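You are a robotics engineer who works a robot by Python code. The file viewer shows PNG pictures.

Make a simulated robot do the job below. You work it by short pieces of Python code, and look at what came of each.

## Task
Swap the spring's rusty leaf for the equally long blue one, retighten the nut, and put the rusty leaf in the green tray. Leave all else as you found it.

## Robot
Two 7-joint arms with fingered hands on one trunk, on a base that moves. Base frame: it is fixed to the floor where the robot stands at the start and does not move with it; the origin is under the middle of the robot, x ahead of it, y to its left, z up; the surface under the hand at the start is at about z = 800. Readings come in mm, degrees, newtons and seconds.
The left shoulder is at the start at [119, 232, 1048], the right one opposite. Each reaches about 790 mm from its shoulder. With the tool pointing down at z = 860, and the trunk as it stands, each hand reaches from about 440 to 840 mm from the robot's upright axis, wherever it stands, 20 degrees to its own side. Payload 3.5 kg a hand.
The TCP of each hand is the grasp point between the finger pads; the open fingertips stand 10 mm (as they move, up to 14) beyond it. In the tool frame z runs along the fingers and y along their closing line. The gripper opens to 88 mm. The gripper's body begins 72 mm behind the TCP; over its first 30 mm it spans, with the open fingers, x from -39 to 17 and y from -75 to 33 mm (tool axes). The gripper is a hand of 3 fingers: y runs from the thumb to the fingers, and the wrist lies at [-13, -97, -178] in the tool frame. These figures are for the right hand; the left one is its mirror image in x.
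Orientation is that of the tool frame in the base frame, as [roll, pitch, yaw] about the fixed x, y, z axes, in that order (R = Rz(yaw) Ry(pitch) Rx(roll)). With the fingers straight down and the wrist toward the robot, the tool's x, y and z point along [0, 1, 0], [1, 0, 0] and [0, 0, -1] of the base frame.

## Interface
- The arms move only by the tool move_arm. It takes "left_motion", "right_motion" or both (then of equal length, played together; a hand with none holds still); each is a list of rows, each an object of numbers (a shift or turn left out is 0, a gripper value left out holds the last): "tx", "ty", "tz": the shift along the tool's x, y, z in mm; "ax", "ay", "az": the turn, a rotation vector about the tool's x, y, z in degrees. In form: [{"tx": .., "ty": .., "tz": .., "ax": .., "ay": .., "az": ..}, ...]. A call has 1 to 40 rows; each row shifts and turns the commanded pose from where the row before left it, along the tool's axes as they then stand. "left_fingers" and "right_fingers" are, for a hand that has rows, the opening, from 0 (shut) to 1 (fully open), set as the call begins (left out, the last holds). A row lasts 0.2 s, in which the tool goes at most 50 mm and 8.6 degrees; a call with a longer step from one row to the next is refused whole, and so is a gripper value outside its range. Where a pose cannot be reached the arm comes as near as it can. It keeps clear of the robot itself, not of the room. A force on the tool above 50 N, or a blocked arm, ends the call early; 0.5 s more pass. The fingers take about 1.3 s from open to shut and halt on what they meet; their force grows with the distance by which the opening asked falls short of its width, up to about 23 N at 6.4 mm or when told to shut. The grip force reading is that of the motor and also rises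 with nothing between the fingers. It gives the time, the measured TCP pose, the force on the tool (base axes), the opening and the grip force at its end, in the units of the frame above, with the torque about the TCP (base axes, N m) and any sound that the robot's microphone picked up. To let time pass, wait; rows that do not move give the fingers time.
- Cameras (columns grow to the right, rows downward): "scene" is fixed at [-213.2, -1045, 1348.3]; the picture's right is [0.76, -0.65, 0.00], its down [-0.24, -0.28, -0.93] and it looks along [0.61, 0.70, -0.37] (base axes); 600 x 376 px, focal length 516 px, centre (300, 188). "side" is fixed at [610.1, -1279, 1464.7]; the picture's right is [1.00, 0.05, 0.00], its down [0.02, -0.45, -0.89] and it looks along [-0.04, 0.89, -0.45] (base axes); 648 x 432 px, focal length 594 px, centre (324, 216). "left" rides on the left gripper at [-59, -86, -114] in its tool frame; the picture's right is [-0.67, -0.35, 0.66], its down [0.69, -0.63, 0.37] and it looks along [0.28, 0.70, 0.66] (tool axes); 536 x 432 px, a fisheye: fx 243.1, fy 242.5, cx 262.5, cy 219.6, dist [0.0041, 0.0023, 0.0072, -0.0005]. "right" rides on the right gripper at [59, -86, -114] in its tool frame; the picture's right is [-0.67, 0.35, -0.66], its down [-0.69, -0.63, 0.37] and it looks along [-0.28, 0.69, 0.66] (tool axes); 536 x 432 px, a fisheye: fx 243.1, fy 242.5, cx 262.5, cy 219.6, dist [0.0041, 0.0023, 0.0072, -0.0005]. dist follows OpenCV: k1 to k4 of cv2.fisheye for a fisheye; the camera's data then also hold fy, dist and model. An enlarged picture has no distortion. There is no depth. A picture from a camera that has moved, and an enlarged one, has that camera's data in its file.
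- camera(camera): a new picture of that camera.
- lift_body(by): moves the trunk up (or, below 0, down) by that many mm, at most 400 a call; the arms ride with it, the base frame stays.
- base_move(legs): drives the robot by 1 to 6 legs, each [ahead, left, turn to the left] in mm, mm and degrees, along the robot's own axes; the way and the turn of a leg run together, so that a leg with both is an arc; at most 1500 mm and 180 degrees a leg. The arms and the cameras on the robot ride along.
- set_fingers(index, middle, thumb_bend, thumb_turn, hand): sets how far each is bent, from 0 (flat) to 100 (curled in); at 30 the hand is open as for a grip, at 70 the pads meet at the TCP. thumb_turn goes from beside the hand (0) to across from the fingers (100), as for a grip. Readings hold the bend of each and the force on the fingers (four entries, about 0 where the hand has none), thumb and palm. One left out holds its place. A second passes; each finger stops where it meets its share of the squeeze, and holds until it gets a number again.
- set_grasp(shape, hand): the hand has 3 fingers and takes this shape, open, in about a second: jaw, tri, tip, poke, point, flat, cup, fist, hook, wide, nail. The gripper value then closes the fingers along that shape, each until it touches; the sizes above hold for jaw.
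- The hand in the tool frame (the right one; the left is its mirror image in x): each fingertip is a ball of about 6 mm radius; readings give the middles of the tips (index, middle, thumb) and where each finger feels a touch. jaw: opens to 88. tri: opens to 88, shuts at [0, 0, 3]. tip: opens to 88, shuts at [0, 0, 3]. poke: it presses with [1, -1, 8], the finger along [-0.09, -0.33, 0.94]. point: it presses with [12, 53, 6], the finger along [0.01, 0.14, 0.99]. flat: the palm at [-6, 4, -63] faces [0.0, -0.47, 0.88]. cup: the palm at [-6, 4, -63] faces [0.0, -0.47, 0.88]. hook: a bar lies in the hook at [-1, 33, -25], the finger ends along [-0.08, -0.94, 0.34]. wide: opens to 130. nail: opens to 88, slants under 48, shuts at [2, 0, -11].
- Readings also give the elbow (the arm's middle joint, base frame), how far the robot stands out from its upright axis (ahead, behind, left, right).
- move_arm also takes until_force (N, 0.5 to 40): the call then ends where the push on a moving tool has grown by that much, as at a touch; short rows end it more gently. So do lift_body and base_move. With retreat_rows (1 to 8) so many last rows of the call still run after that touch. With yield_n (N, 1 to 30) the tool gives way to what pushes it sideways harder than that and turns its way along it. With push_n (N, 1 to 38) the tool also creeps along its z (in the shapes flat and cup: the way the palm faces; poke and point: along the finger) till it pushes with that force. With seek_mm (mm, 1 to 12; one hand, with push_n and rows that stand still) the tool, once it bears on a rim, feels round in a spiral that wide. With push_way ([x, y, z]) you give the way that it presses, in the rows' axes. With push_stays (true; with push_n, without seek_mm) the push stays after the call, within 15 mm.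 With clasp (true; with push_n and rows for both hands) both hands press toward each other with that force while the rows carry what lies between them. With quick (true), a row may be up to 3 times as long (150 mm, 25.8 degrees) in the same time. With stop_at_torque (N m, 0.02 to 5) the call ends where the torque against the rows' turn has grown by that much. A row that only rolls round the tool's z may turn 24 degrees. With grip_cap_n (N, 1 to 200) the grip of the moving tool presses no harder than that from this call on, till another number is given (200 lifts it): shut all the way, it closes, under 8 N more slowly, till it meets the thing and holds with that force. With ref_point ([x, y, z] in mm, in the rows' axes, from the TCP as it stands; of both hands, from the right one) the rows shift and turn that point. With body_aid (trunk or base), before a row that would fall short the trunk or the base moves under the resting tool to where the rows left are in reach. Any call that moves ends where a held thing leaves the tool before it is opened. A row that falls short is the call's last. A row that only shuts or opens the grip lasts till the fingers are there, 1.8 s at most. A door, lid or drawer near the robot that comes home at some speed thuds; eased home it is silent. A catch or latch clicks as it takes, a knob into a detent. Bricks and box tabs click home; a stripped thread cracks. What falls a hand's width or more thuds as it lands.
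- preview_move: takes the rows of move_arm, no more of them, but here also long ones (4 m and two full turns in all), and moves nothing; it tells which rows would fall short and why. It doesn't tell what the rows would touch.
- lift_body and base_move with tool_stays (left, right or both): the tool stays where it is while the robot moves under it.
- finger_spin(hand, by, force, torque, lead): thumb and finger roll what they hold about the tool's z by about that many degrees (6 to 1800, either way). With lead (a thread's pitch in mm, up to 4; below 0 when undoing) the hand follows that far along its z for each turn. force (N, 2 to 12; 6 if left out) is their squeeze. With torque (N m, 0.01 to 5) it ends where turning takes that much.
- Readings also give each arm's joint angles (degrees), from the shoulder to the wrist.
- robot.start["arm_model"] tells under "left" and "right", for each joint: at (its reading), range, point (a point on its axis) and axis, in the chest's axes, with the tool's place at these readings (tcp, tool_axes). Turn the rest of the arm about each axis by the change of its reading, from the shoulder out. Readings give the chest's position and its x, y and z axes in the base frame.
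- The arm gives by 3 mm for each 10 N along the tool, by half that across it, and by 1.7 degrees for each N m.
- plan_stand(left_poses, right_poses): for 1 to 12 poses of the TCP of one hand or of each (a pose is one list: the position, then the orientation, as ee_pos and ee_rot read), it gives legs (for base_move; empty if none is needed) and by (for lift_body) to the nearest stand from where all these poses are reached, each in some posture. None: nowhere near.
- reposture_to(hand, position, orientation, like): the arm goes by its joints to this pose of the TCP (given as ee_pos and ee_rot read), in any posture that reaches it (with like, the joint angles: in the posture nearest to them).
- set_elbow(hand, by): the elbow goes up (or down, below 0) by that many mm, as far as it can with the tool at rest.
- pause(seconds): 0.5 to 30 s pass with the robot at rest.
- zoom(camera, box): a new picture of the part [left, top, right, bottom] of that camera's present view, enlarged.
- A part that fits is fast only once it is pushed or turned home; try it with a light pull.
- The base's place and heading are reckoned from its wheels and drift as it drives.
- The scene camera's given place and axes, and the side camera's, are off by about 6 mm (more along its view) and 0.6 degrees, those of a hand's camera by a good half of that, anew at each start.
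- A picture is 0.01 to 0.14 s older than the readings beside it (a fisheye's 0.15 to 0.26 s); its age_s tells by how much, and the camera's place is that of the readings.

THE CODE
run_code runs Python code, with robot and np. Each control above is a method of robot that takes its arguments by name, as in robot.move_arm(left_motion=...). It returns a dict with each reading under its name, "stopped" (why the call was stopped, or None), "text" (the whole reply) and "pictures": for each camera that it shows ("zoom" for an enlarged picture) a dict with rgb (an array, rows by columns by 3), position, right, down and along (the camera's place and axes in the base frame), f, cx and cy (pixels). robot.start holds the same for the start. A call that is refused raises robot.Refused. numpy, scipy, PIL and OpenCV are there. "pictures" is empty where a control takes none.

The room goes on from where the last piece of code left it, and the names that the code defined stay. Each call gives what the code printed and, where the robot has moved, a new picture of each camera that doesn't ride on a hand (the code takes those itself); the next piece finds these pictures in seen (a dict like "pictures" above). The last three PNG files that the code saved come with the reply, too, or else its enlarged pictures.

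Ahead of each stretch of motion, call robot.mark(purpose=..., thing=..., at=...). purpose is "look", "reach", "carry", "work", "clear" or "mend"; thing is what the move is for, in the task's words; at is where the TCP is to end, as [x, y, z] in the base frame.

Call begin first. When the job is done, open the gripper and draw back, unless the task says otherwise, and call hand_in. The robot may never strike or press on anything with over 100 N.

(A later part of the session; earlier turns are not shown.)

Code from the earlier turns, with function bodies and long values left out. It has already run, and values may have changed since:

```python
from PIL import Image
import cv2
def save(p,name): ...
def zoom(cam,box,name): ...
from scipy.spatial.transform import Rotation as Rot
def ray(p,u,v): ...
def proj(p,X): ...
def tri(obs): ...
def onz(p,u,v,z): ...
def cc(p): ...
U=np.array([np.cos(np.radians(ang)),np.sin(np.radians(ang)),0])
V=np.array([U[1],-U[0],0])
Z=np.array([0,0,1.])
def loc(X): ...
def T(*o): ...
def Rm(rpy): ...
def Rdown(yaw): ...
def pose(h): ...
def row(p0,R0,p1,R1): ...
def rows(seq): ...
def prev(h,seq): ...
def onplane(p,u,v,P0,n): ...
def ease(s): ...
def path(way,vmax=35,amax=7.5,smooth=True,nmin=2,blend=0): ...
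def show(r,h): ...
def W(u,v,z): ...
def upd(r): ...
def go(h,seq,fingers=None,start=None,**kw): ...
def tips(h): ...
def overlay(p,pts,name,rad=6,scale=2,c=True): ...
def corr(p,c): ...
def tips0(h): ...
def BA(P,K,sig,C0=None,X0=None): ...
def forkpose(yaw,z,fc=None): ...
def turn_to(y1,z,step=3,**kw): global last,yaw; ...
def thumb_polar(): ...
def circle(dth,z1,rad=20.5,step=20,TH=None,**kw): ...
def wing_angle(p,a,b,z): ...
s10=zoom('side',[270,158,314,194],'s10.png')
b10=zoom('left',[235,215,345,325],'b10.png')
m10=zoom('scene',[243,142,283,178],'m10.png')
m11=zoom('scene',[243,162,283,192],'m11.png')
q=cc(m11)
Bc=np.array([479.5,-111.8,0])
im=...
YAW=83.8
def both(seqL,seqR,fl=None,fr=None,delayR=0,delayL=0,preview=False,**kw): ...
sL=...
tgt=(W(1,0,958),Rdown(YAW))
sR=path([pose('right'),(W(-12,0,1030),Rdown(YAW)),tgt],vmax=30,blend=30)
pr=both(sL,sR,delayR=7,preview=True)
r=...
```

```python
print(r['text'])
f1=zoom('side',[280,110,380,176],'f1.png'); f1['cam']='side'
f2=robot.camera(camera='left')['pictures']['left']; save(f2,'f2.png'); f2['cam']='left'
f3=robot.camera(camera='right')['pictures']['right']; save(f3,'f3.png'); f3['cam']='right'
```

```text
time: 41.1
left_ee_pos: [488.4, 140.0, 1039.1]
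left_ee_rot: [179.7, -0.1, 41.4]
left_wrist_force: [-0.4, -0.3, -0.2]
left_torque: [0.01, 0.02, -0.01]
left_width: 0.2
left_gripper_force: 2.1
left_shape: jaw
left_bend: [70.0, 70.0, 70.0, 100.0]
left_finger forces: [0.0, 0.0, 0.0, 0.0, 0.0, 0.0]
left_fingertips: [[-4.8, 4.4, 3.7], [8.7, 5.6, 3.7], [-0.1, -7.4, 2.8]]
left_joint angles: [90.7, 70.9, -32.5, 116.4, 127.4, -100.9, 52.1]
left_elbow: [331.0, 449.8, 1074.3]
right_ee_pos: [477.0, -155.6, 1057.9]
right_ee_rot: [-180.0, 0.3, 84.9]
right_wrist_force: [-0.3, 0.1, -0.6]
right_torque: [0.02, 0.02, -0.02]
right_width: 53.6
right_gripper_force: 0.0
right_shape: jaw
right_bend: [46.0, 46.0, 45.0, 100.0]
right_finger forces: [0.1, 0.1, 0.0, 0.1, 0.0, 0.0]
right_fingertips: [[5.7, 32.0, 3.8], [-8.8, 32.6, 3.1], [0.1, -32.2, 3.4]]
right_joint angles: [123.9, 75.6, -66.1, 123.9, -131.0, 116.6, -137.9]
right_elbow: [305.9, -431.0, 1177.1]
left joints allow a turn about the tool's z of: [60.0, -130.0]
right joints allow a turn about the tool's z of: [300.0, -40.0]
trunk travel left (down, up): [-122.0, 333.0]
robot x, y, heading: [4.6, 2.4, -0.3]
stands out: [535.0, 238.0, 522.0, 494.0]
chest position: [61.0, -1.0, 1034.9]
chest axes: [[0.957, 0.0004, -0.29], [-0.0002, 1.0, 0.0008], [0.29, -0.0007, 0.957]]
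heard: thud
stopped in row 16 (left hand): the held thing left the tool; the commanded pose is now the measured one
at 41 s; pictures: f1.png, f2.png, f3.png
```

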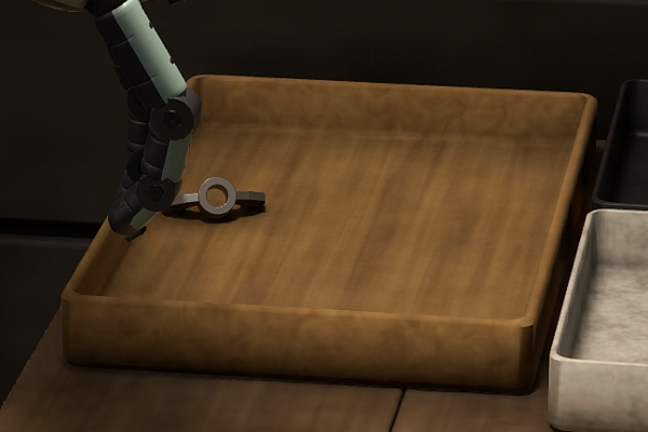

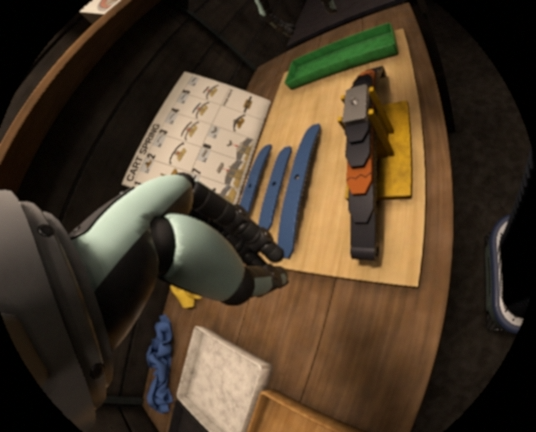

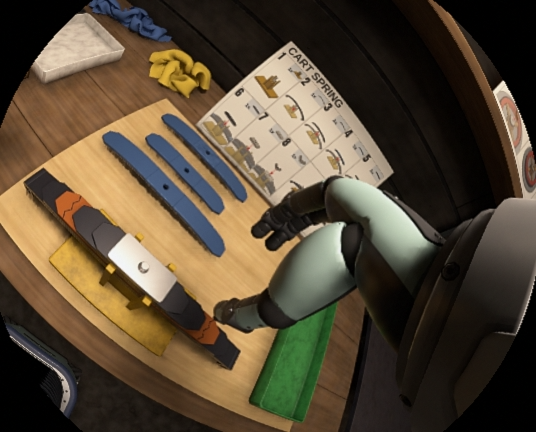

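```python
f4=zoom('side',[303,134,324,148],'f4.png'); f4['cam']='side'
r8=zoom('right',[105,230,185,310],'r8.png'); r8['cam']='right'
tgt=(W(1,0,958),Rdown(YAW))
robot.mark(purpose='reach',thing='the plate and the two upper leaves',at=tgt[0].tolist())
r=go('right',path([pose('right'),(W(-4,0,1000),Rdown(YAW)),tgt],vmax=25,blend=20)); show(r,'right'); print(tgt[0])
s11=zoom('side',[262,160,322,205],'s11.png'); s11['cam']='side'
m12=zoom('scene',[235,145,291,195],'m12.png'); m12['cam']='scene'
r9=zoom('right',[165,215,305,355],'r9.png'); r9['cam']='right'
tp=tips('right'); pts=tp+[np.array([479.6,-112,939.6])]
overlay(s11,pts,'o1.png',scale=1.5); overlay(m12,pts,'o2.png',scale=1.5); overlay(r9,pts,'o3.png',scale=1.5)
```

```text
t 43.9 stopped: None
   right ee_pos [479.6, -108.6, 961.4]
   right ee_rot [-180.0, 0.0, 84.1]
   right wrist_force [0.1, 0.2, 0.4]
   right torque [-0.01, 0.02, 0.02]
   right width 53.6
   right gripper_force 0.0
   right finger forces [0.0, 0.1, 0.2, 0.0, 0.1, 0.1]
   right fingertips [[5.7, 32.0, 3.8], [-8.8, 32.6, 3.1], [0.1, -32.2, 3.4]]
   right joint angles [115.4, 65.3, -72.3, 130.0, -142.7, 112.7, -120.5]
[ 481.1 -111.   958. ]
at 45 s; pictures: scene, side, o1.png, o2.png, o3.png
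```

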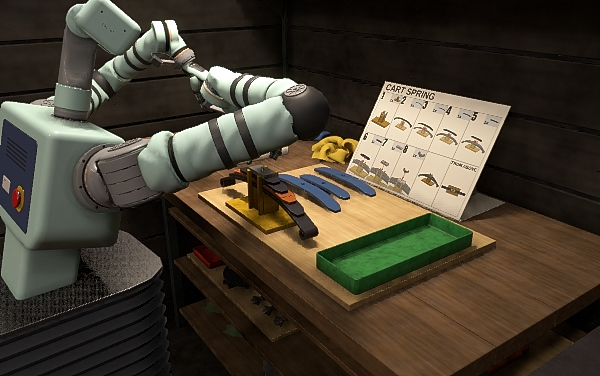

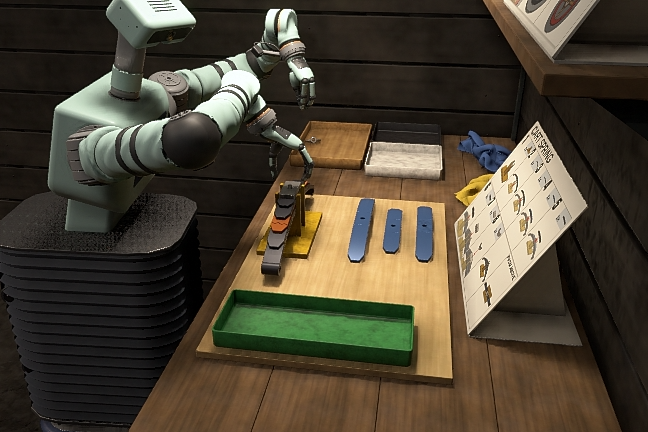

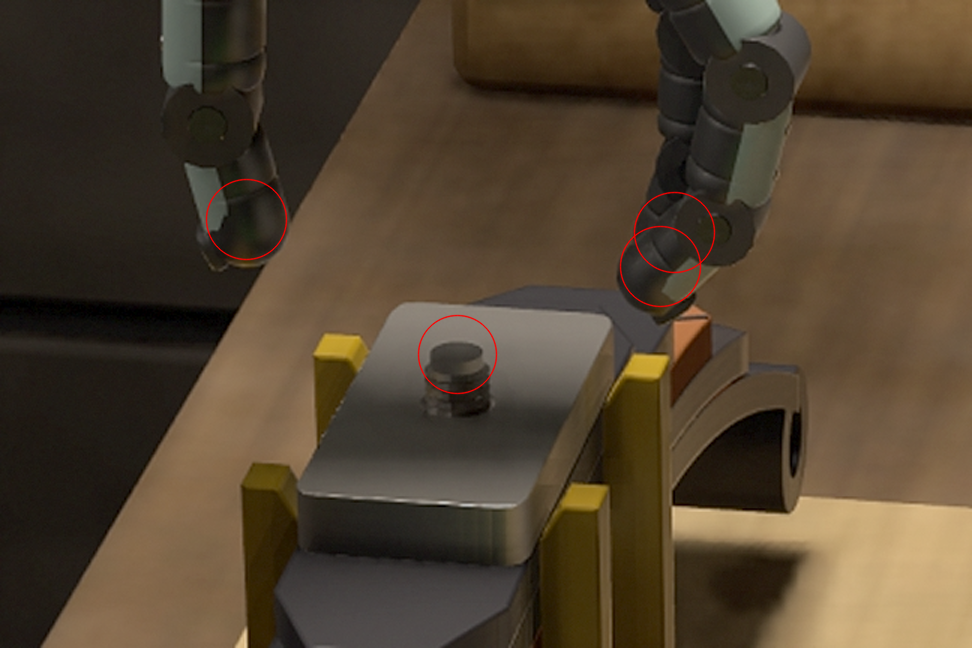

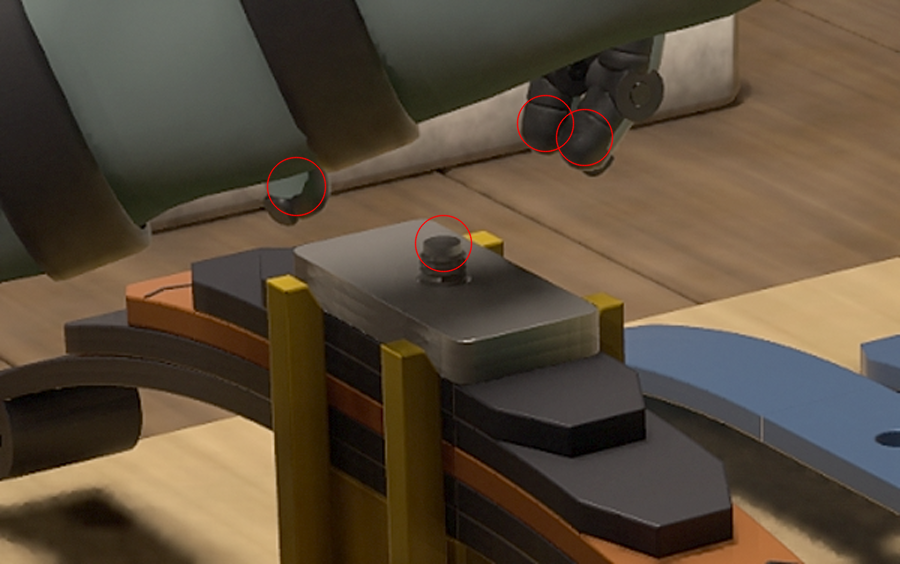

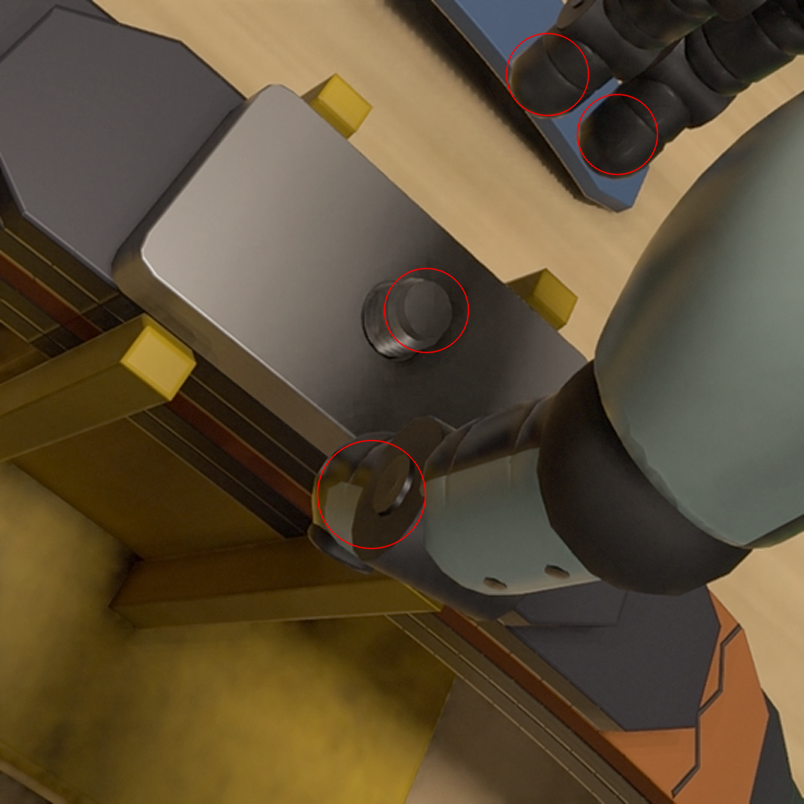

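```python
B=np.array([479.8,-112.0,0])
tgt=(W(1,0,916.2),Rdown(YAW))
robot.mark(purpose='reach',thing='the plate and the two upper leaves',at=tgt[0].tolist())
r=go('right',path([pose('right'),(W(1,0,945),Rdown(YAW)),(W(1,0,923),Rdown(YAW))],vmax=6,blend=4),until_force=4); print(r['stopped'],loc(pose('right')[0]),r['right_ee_rot'])
if not r['stopped']:
    r=go('right',path([pose('right'),tgt],vmax=3),until_force=4); show(r,'right'); print(loc(pose('right')[0]))
s11=zoom('side',[262,170,322,215],'s11.png'); s11['cam']='side'
m12=zoom('scene',[235,155,291,200],'m12.png'); m12['cam']='scene'
r9=zoom('right',[165,215,305,355],'r9.png'); r9['cam']='right'
print([loc(t) for t in tips('right')])
```

```text
None [  0.9   1.7 922.7] [-179.9, 0.0, 83.6]
t 48.6 stopped: None
   right ee_pos [479.7, -111.2, 915.3]
   right ee_rot [-179.9, -0.1, 83.6]
   right wrist_force [0.1, 0.6, 1.1]
   right torque [0.02, -0.01, -0.04]
   right width 53.6
   right gripper_force 0.1
   right finger forces [0.0, 0.1, 0.1, 0.1, 0.0, 0.1]
   right fingertips [[5.7, 32.0, 3.8], [-8.8, 32.6, 3.1], [0.1, -32.2, 3.4]]
   right joint angles [110.2, 64.4, -75.8, 133.0, -148.8, 109.9, -115.0]
[  0.8  -0.2 915.3]
[array([  6.4,  31.8, 911.5]), array([ -8.1,  32.4, 912.1]), array([  1. , -32.4, 912. ])]
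at 49 s; pictures: scene, side, s11.png, m12.png, r9.png
```

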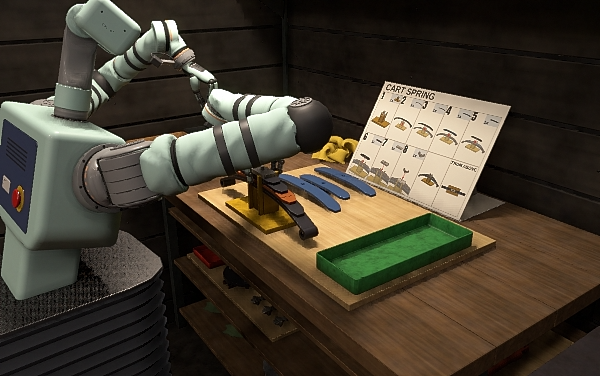

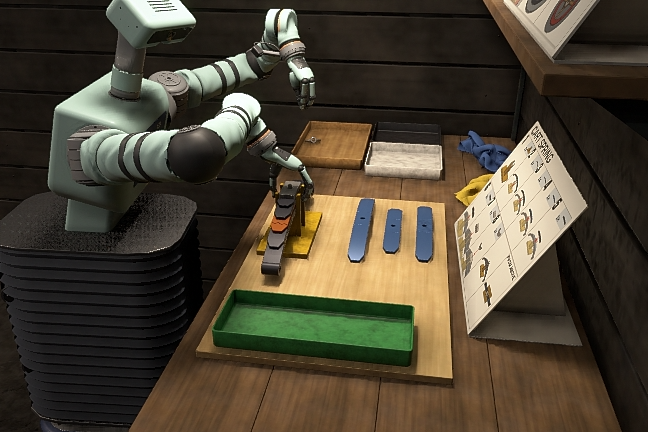

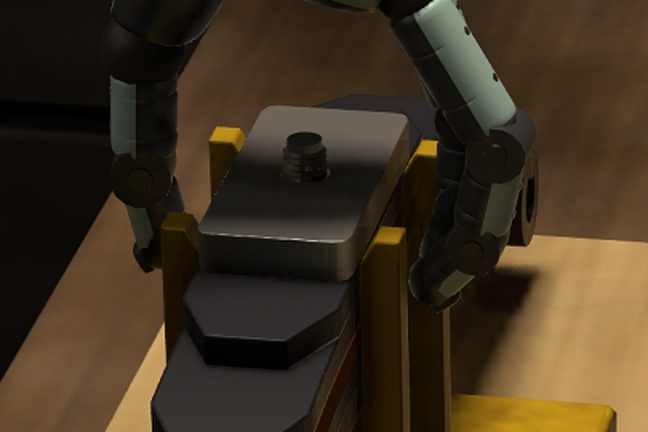

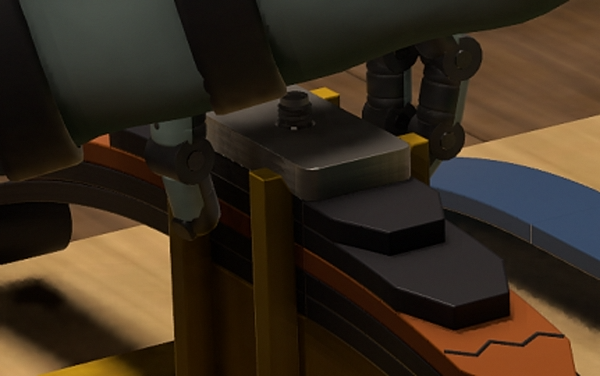

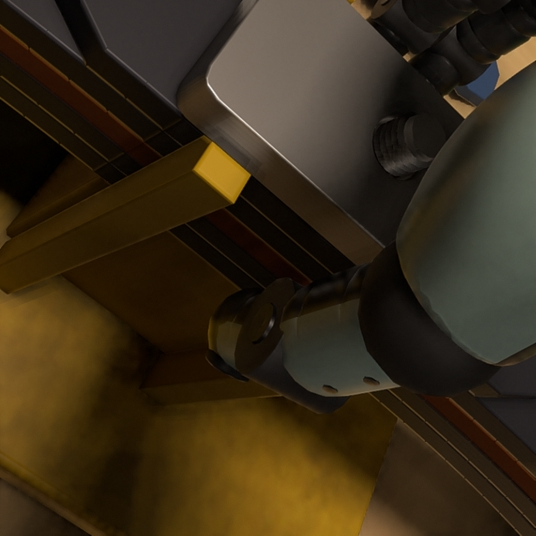

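```python
r=upd(robot.move_arm(right_motion=[dict(tz=-0.7),{},{}],right_fingers=0,grip_cap_n=14)); show(r,'right'); print(r.get('right_touch'))
def touches(h,r):
    p,R=pose(h); out=[]
    t=r.get(h+'_touch')
    if isinstance(t,str): return t
    for x in t or []:
        out.append(None if x is None or isinstance(x,str) else loc(p+R@np.array(x,float)).round(1).tolist())
    return out
print([loc(t) for t in tips('right')]); print(touches('right',r))
m12=zoom('scene',[235,158,285,195],'m12.png'); m12['cam']='scene'
r9=zoom('right',[185,225,295,335],'r9.png'); r9['cam']='right'
s11=zoom('side',[262,170,322,215],'s11.png'); s11['cam']='side'
```

```text
t 53.4 stopped: None
   right ee_pos [479.9, -111.1, 915.4]
   right ee_rot [-179.9, -0.1, 83.6]
   right wrist_force [3.1, 0.3, 0.6]
   right torque [0.0, -0.04, -0.01]
   right width 30.4
   right gripper_force 14.1
   right finger forces [10.4, 3.2, 0.0, 0.0, 11.9, 0.0]
   right fingertips [[4.8, 21.6, 3.2], [-9.1, 22.0, 3.3], [1.0, -20.6, 1.8]]
   right joint angles [110.3, 64.4, -75.8, 133.0, -148.9, 110.0, -115.0]
[[3.9, 17.9, 3.5], [-8.3, 17.2, 3.1], [0.2, -16.8, 1.9]]
[array([  5.6,  21.6, 912.2]), array([ -8.3,  22. , 912. ]), array([  2. , -20.6, 913.6])]
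[[4.8, 17.9, 911.9], [-7.4, 17.2, 912.3], [1.2, -16.8, 913.5]]
at 54 s; pictures: scene, side, m12.png, r9.png, s11.png
```

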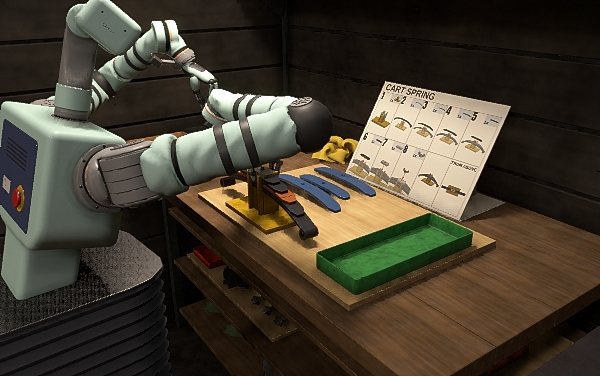

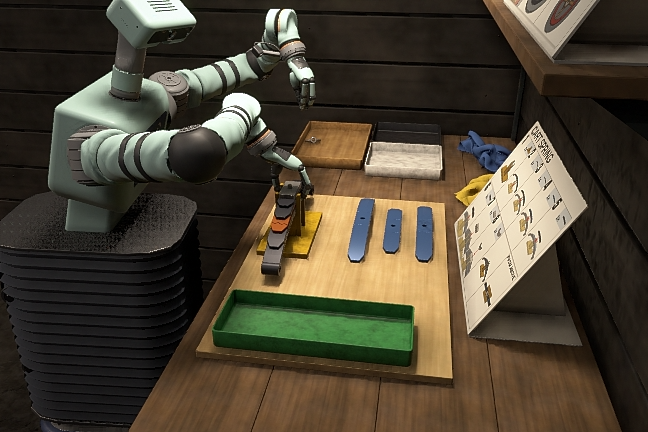

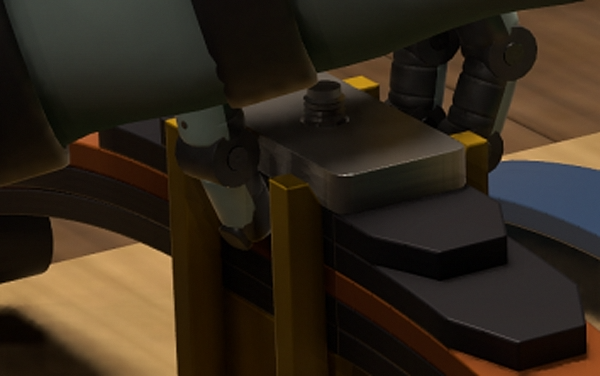

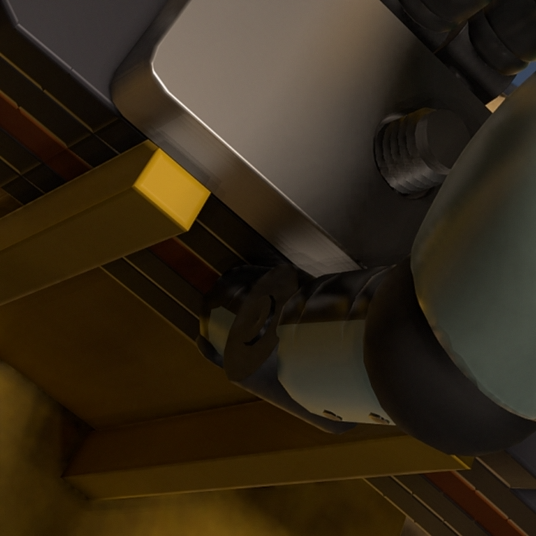

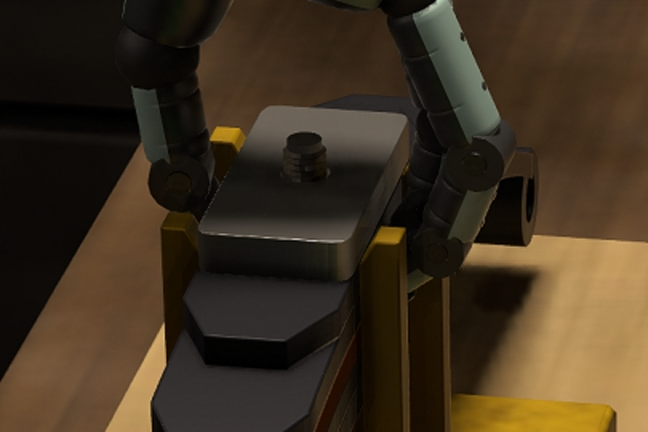

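```python
STACKGRIP=pose('right'); r_grip=r9
robot.mark(purpose='carry',thing='the plate and the two upper leaves',at=W(1,0,975).tolist())
r=upd(robot.move_arm(right_motion=[dict(tz=-t) for t in(1.5,2.5,3,3,2)],until_force=16)); show(r,'right'); print(loc(pose('right')[0]),touches('right',r))
m12=zoom('scene',[215,150,305,215],'m12.png'); m12['cam']='scene'
r9=zoom('right',[185,225,295,335],'r9.png'); r9['cam']='right'
s11=zoom('side',[262,170,322,215],'s11.png'); s11['cam']='side'
```

```text
t 55.4 stopped: None
   right ee_pos [479.7, -112.6, 926.1]
   right ee_rot [-179.8, -0.1, 83.6]
   right wrist_force [1.0, 0.8, -6.5]
   right torque [-0.04, 0.02, -0.01]
   right width 29.3
   right gripper_force 14.3
   right finger forces [9.5, 2.9, 0.1, 0.0, 11.6, 0.0]
   right fingertips [[4.8, 21.6, 3.2], [-9.1, 22.0, 3.3], [0.1, -20.5, 2.4]]
   right joint angles [111.8, 64.9, -74.9, 132.6, -146.9, 110.6, -116.2]
[ -0.6  -0.  926.1] [[3.4, 17.6, 922.6], [-10.3, 17.7, 923.1], [-0.7, -17.2, 923.9]]
at 56 s; pictures: scene, side, m12.png, r9.png, s11.png
```

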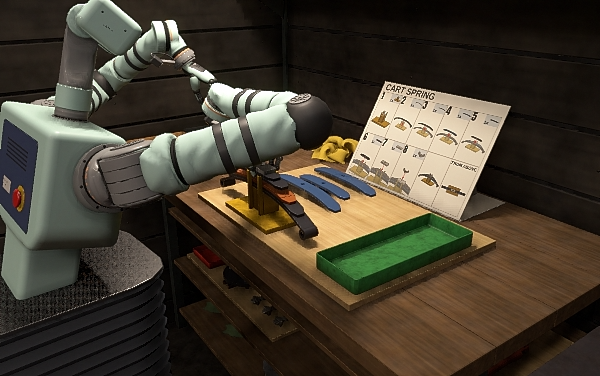

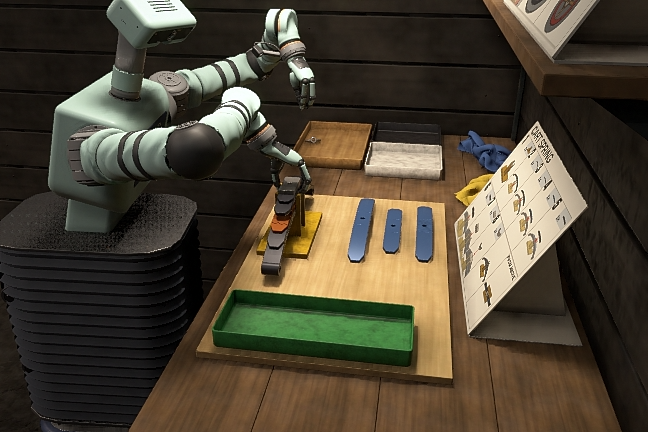

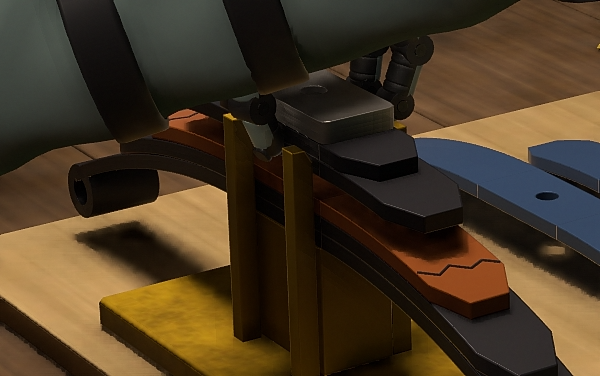

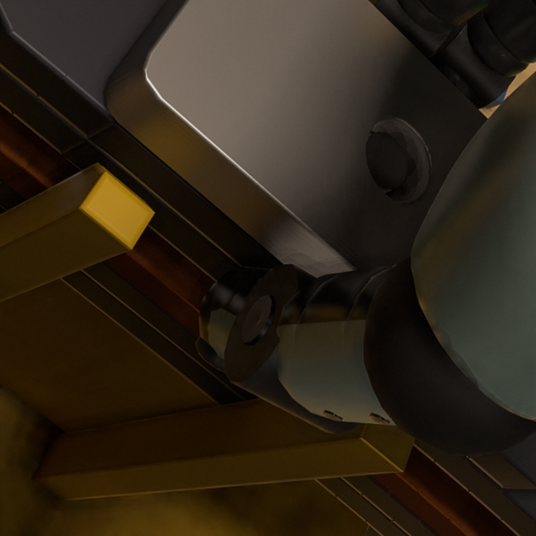

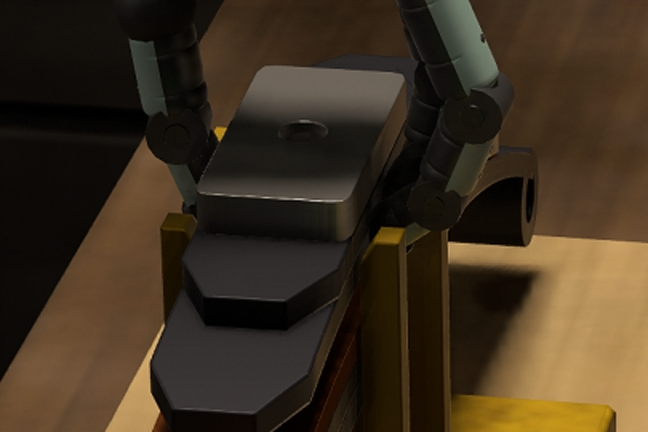

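```python
RY=Rdown(83.6)
PARK=(W(-165,105,827),RY)
robot.mark(purpose='carry',thing='the plate and the two upper leaves',at=PARK[0].tolist())
r=go('right',path([pose('right'),(W(0.8,0,936),RY),(W(0.8,0,960),RY)],vmax=5,blend=3),until_force=8); show(r,'right'); print(loc(pose('right')[0]),touches('right',r))
STACKUP=pose('right')
r_up=zoom('right',[150,190,310,350],'r_up.png'); r_up['cam']='right'
m_up=zoom('scene',[215,140,305,205],'m_up.png'); m_up['cam']='scene'
s_up=zoom('side',[256,160,328,214],'s_up.png'); s_up['cam']='side'
```

```text
t 58.5 stopped: None
   right ee_pos [480.6, -109.9, 959.9]
   right ee_rot [-179.8, -0.1, 83.6]
   right wrist_force [-0.7, -0.5, -7.0]
   right torque [0.01, 0.0, 0.03]
   right width 28.5
   right gripper_force 14.1
   right finger forces [9.6, 2.5, 0.0, 0.1, 11.7, 0.1]
   right fingertips [[4.8, 21.6, 3.2], [-9.1, 22.0, 3.3], [0.1, -20.5, 2.4]]
   right joint angles [115.5, 65.5, -71.4, 130.3, -142.8, 113.8, -120.8]
[  2.2   0.6 959.9] [[6.4, 18.8, 957.1], [-7.0, 18.2, 956.9], [2.1, -16.7, 957.2]]
at 59 s; pictures: scene, side, r_up.png, m_up.png, s_up.png
```

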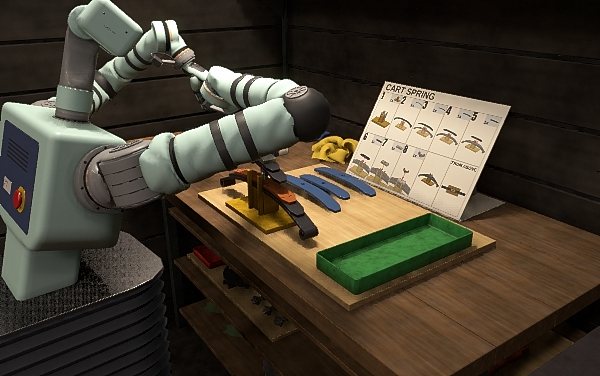

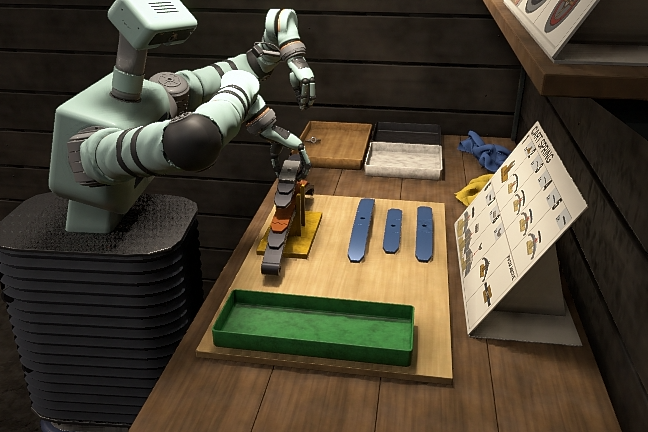

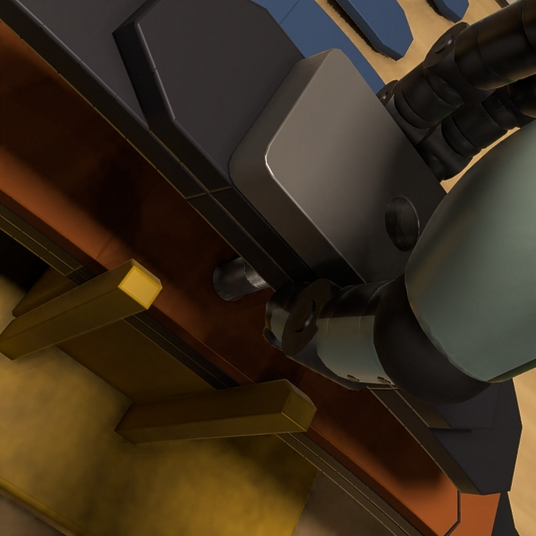

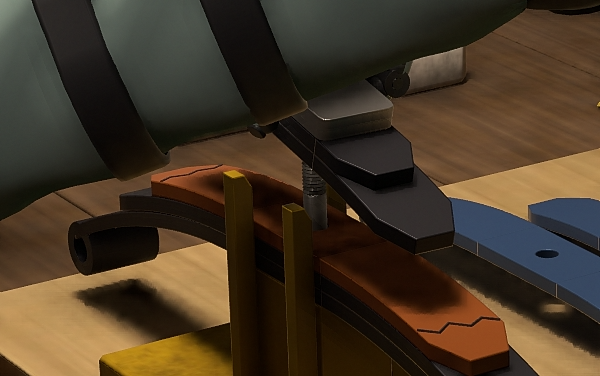

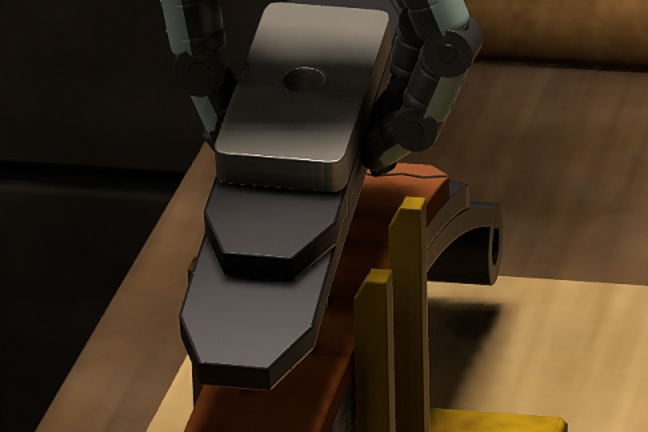

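```python
a=T((m_up,416,238),(s_up,198,363),(r_up,476,494)); b=T((m_up,452,232),(s_up,270,367),(r_up,511,491))
print(a,b)
h=T((s_up,304,78),(r_up,402,222)); print('plate hole',h)
pn=T((m_up,330,121),(s_up,218,153)); print('plate NR',pn)
c=T((m_up,378,174),(s_up,223,253)); print('l5 tip',c)
tipm=(a[0]+b[0])/2; d=tipm-h[0]; print(d,np.degrees(np.arctan2(d[2],-d[0])),np.degrees(np.arctan2(909.5-931.5,96)))
r_up2=zoom('right',[150,190,310,350],'r_up2.png'); r_up2['cam']='right'
print(np.abs(np.asarray(r_up2['rgb']).astype(float)-r_up['rgb']).mean())
lv=zoom('left',[325,60,405,170],'lv.png'); lv['cam']='left'
```

```text
(array([-87.9, -10.2, 930.8]), array([3. , 0.4, 2.9])) (array([-96. ,   2.5, 933.3]), array([1.9, 7.6, 9.1]))
plate hole (array([ -3. ,   0.8, 975.6]), array([0.5, 0.5]))
plate NR (array([-38.9, -15.1, 967.8]), array([0.2, 0.2]))
l5 tip (array([-63.6,  -8.7, 951.2]), array([0.2, 0.2]))
[-88.9  -4.7 -43.6] -26.108657586593772 -12.907408671265838
5.23883613648177
at 61 s; pictures: r_up2.png, lv.png
```

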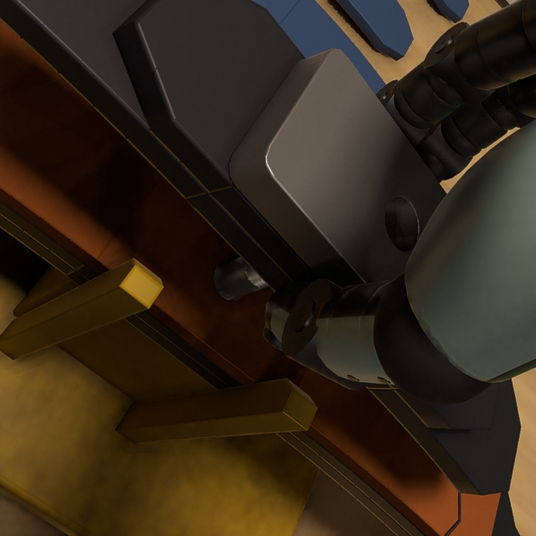

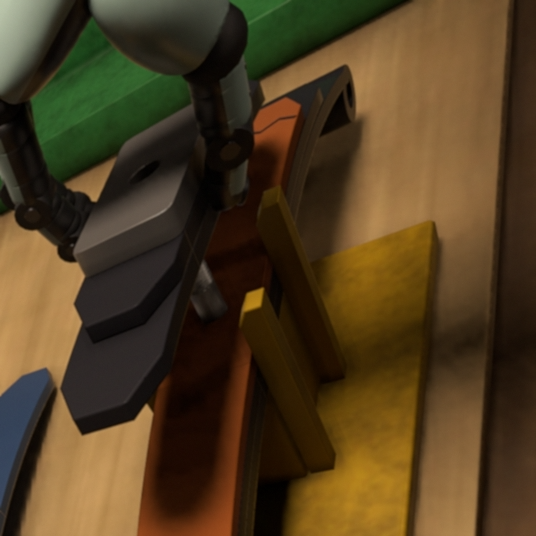

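```python
def lean(deg,yaw=83.6): return Rot.from_rotvec(np.radians(deg)*V).as_matrix()@Rdown(yaw)
RT=lean(-9)
PARK=(W(-170,109,827),RT)
robot.mark(purpose='carry',thing='the plate and the two upper leaves',at=PARK[0].tolist())
seq=path([pose('right'),(W(-2,22,966),RT),(W(-40,85,955),RT),(W(-170,109,880),RT),(W(-170,109,845),RT)],vmax=14,amax=2.5,blend=20)
print(len(seq)); print(prev('right',seq)['text'])
r=go('right',seq); show(r,'right'); print(loc(pose('right')[0]),touches('right',r))
s12=zoom('side',[270,200,390,300],'s12.png'); s12['cam']='side'
m13=zoom('scene',[275,150,405,260],'m13.png'); m13['cam']='scene'
```

```text
26
every row is in reach
right fingertips at the last pose, as now bent (base frame): [[592.0, -291.0, 844.0], [592.0, -305.0, 847.0], [550.0, -291.0, 845.0]]
t 67.2 stopped: None
   right ee_pos [570.2, -293.8, 848.1]
   right ee_rot [179.5, 8.8, 83.7]
   right wrist_force [0.9, -0.4, -0.8]
   right torque [-0.03, 0.02, 0.01]
   right width 13.7
   right gripper_force 14.4
   right finger forces [1.0, 0.6, 0.0, 0.0, 4.7, 0.0]
   right fingertips [[4.3, 3.9, -0.1], [-8.8, 11.9, 2.7], [-0.9, -3.9, -0.6]]
   right joint angles [95.6, 83.7, -81.2, 118.3, -148.1, 82.8, -133.6]
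[-170.9  109.6  848.1] [[-159.3, 127.1, 891.7], [-182.5, 119.1, 849.8], [-169.8, 107.9, 854.4]]
at 68 s; pictures: scene, side, s12.png, m13.png
```

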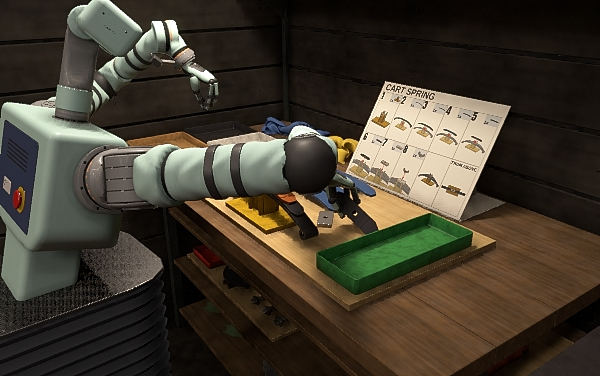

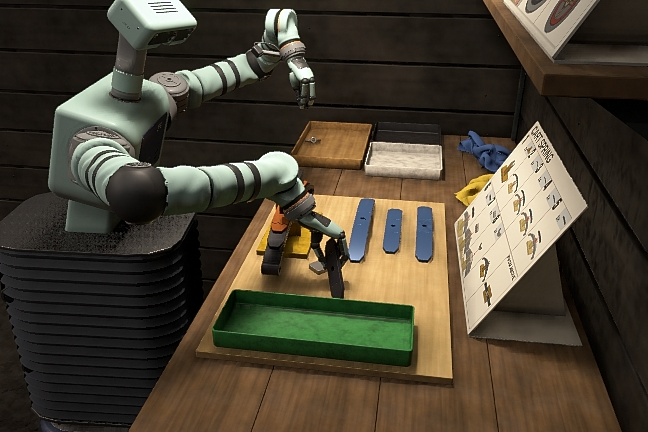

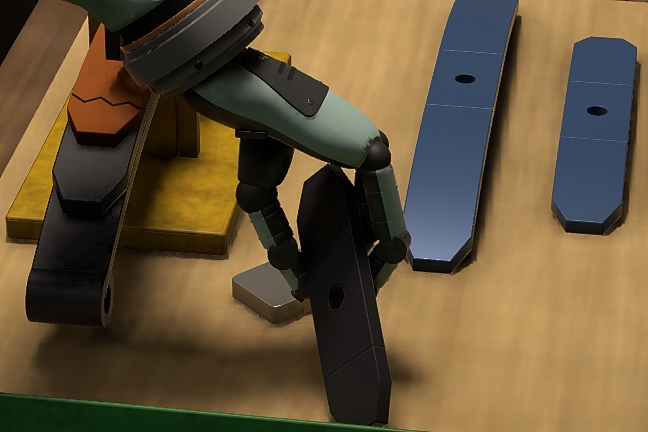

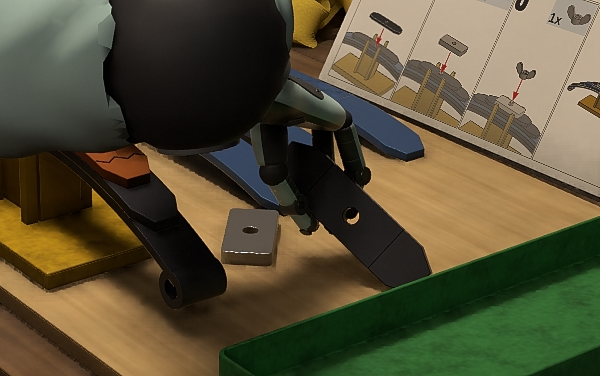

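```python
print(r['text'])
g1=robot.camera(camera='right')['pictures']['right']; save(g1,'g1.png'); g1['cam']='right'
g2=zoom('left',[270,15,430,175],'g2.png'); g2['cam']='left'
g3=zoom('side',[300,225,375,310],'g3.png'); g3['cam']='side'
```

```text
time: 67.2
left_ee_pos: [488.5, 140.7, 1039.6]
left_ee_rot: [179.7, 0.0, 41.4]
left_wrist_force: [0.7, 0.2, -0.1]
left_torque: [0.0, 0.01, 0.0]
left_width: 0.2
left_gripper_force: 7.1
left_shape: jaw
left_bend: [70.0, 71.0, 70.0, 100.0]
left_finger forces: [0.0, 0.0, 0.1, 0.0, 0.0, 0.0]
left_fingertips: [[-5.3, 1.8, 3.5], [9.1, 1.8, 2.8], [1.7, -3.3, 2.2]]
left_joint angles: [91.3, 71.1, -32.4, 116.4, 127.9, -101.2, 52.4]
left_elbow: [328.8, 454.4, 1073.6]
right_ee_pos: [570.2, -293.8, 848.1]
right_ee_rot: [179.5, 8.8, 83.7]
right_wrist_force: [0.9, -0.4, -0.8]
right_torque: [-0.03, 0.02, 0.01]
right_width: 13.7
right_gripper_force: 14.4
right_shape: jaw
right_bend: [72.0, 66.0, 65.0, 100.0]
right_finger forces: [1.0, 0.6, 0.0, 0.0, 4.7, 0.0]
right_fingertips: [[4.3, 3.9, -0.1], [-8.8, 11.9, 2.7], [-0.9, -3.9, -0.6]]
right_touch: [[4.9, 17.9, -44.7], [-11.7, 9.5, 0.2], [0.2, -1.6, -6.4]]
right_joint angles: [95.6, 83.7, -81.2, 118.3, -148.1, 82.8, -133.6]
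right_elbow: [287.8, -481.3, 1087.8]
right joints allow a turn about the tool's z of: [340.0, -30.0]
trunk travel left (down, up): [-122.0, 333.0]
robot x, y, heading: [4.6, 2.4, -0.3]
stands out: [617.0, 238.0, 523.0, 554.0]
chest position: [61.1, -0.5, 1032.9]
chest axes: [[0.9559, 0.0, -0.2938], [0.0, 1.0, 0.0002], [0.2938, -0.0002, 0.9559]]
at 70 s; pictures: g1.png, g2.png, g3.png
```

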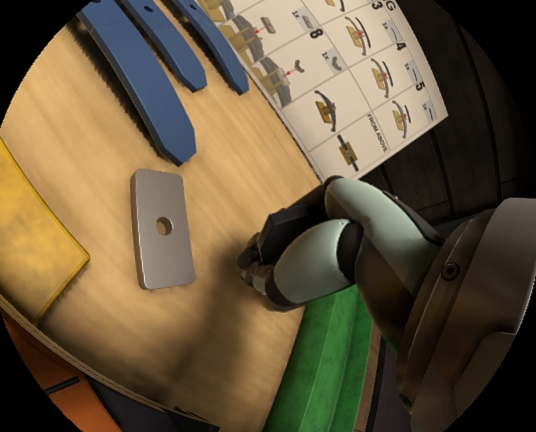

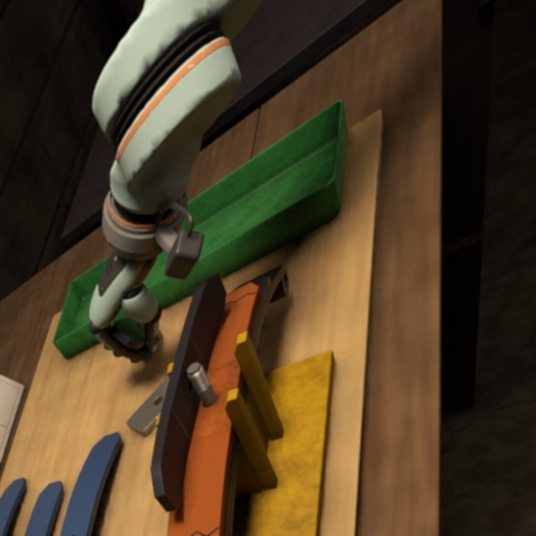

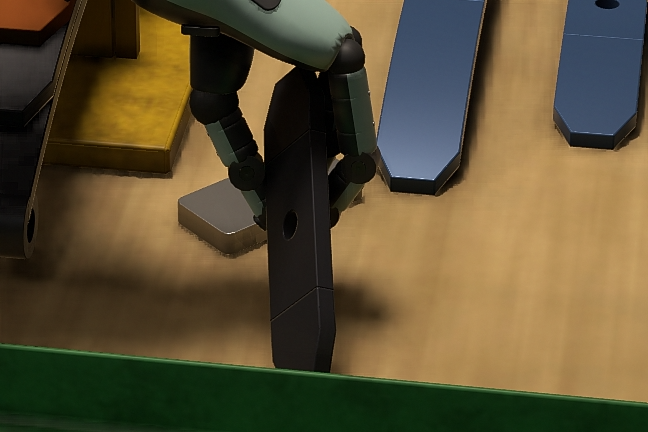

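```python
def bright(p,name,g=0.55,scale=1.5):
    im=np.clip((np.asarray(p['rgb'])/255.)**g*255,0,255).astype(np.uint8)
    Image.fromarray(cv2.resize(im,None,fx=scale,fy=scale,interpolation=cv2.INTER_CUBIC) if scale!=1 else im).save(name)
g4=zoom('scene',[325,182,395,242],'g4.png'); g4['cam']='scene'
g5=zoom('side',[305,232,365,302],'g5.png'); g5['cam']='side'
g6=zoom('left',[330,70,400,175],'g6.png'); g6['cam']='left'
bright(g4,'g4.png'); bright(g5,'g5.png'); bright(g6,'g6.png')
```

```text
at 73 s; pictures: g4.png, g5.png, g6.png
```

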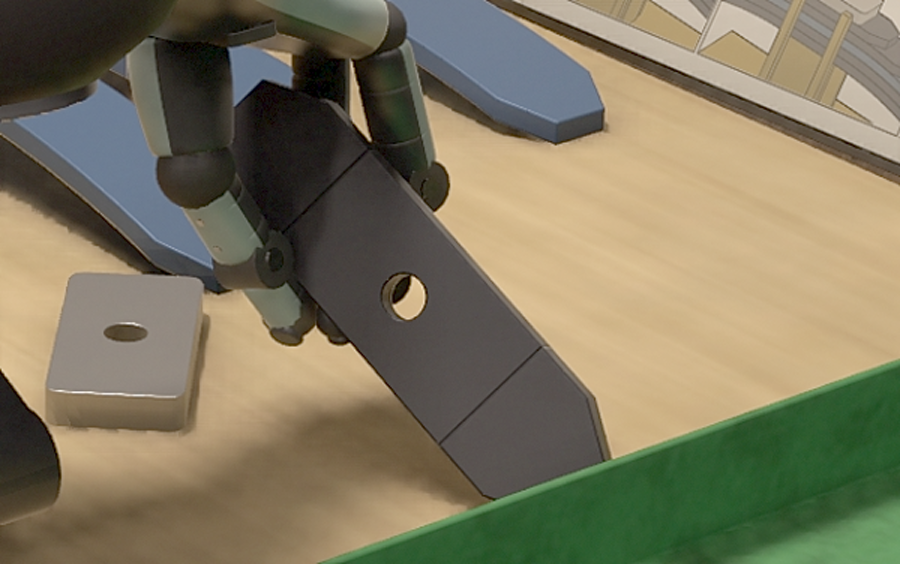

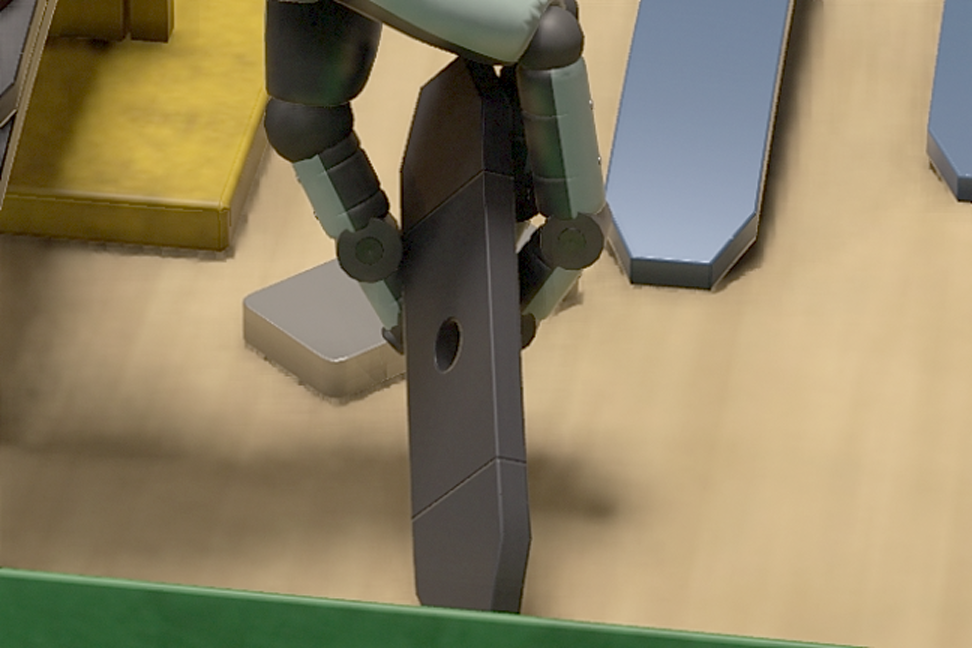

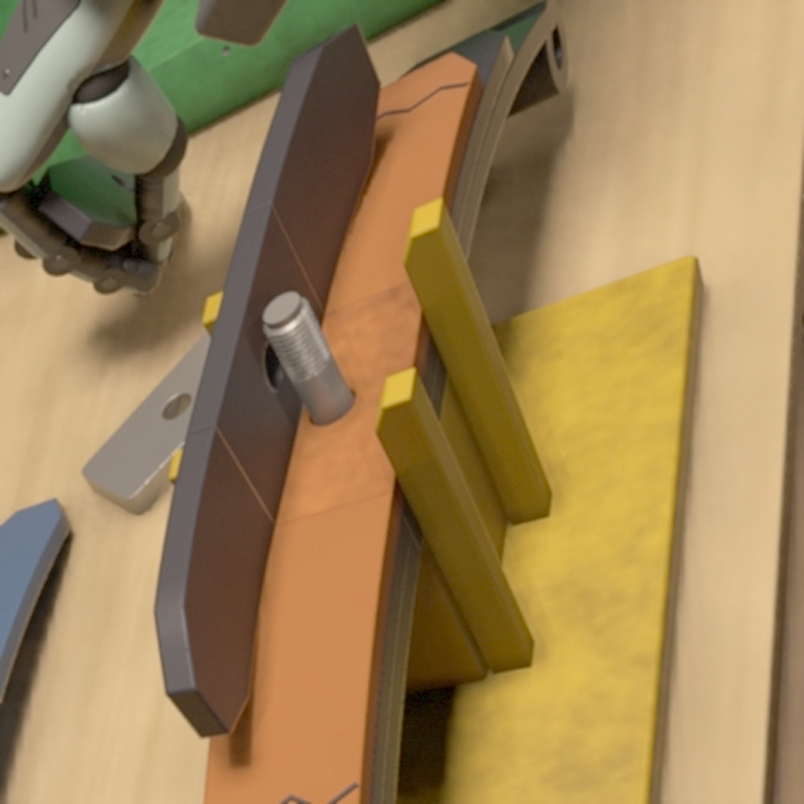

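```python
g7=zoom('side',[322,262,352,300],'g7.png'); g7['cam']='side'
g8=zoom('side',[320,235,350,270],'g8.png'); g8['cam']='side'
g9=zoom('right',[235,190,335,290],'g9.png'); g9['cam']='right'
bright(g7,'g7.png',scale=2); bright(g8,'g8.png',scale=2); bright(g9,'g9.png')
```

```text
at 75 s; pictures: g7.png, g8.png, g9.png
```

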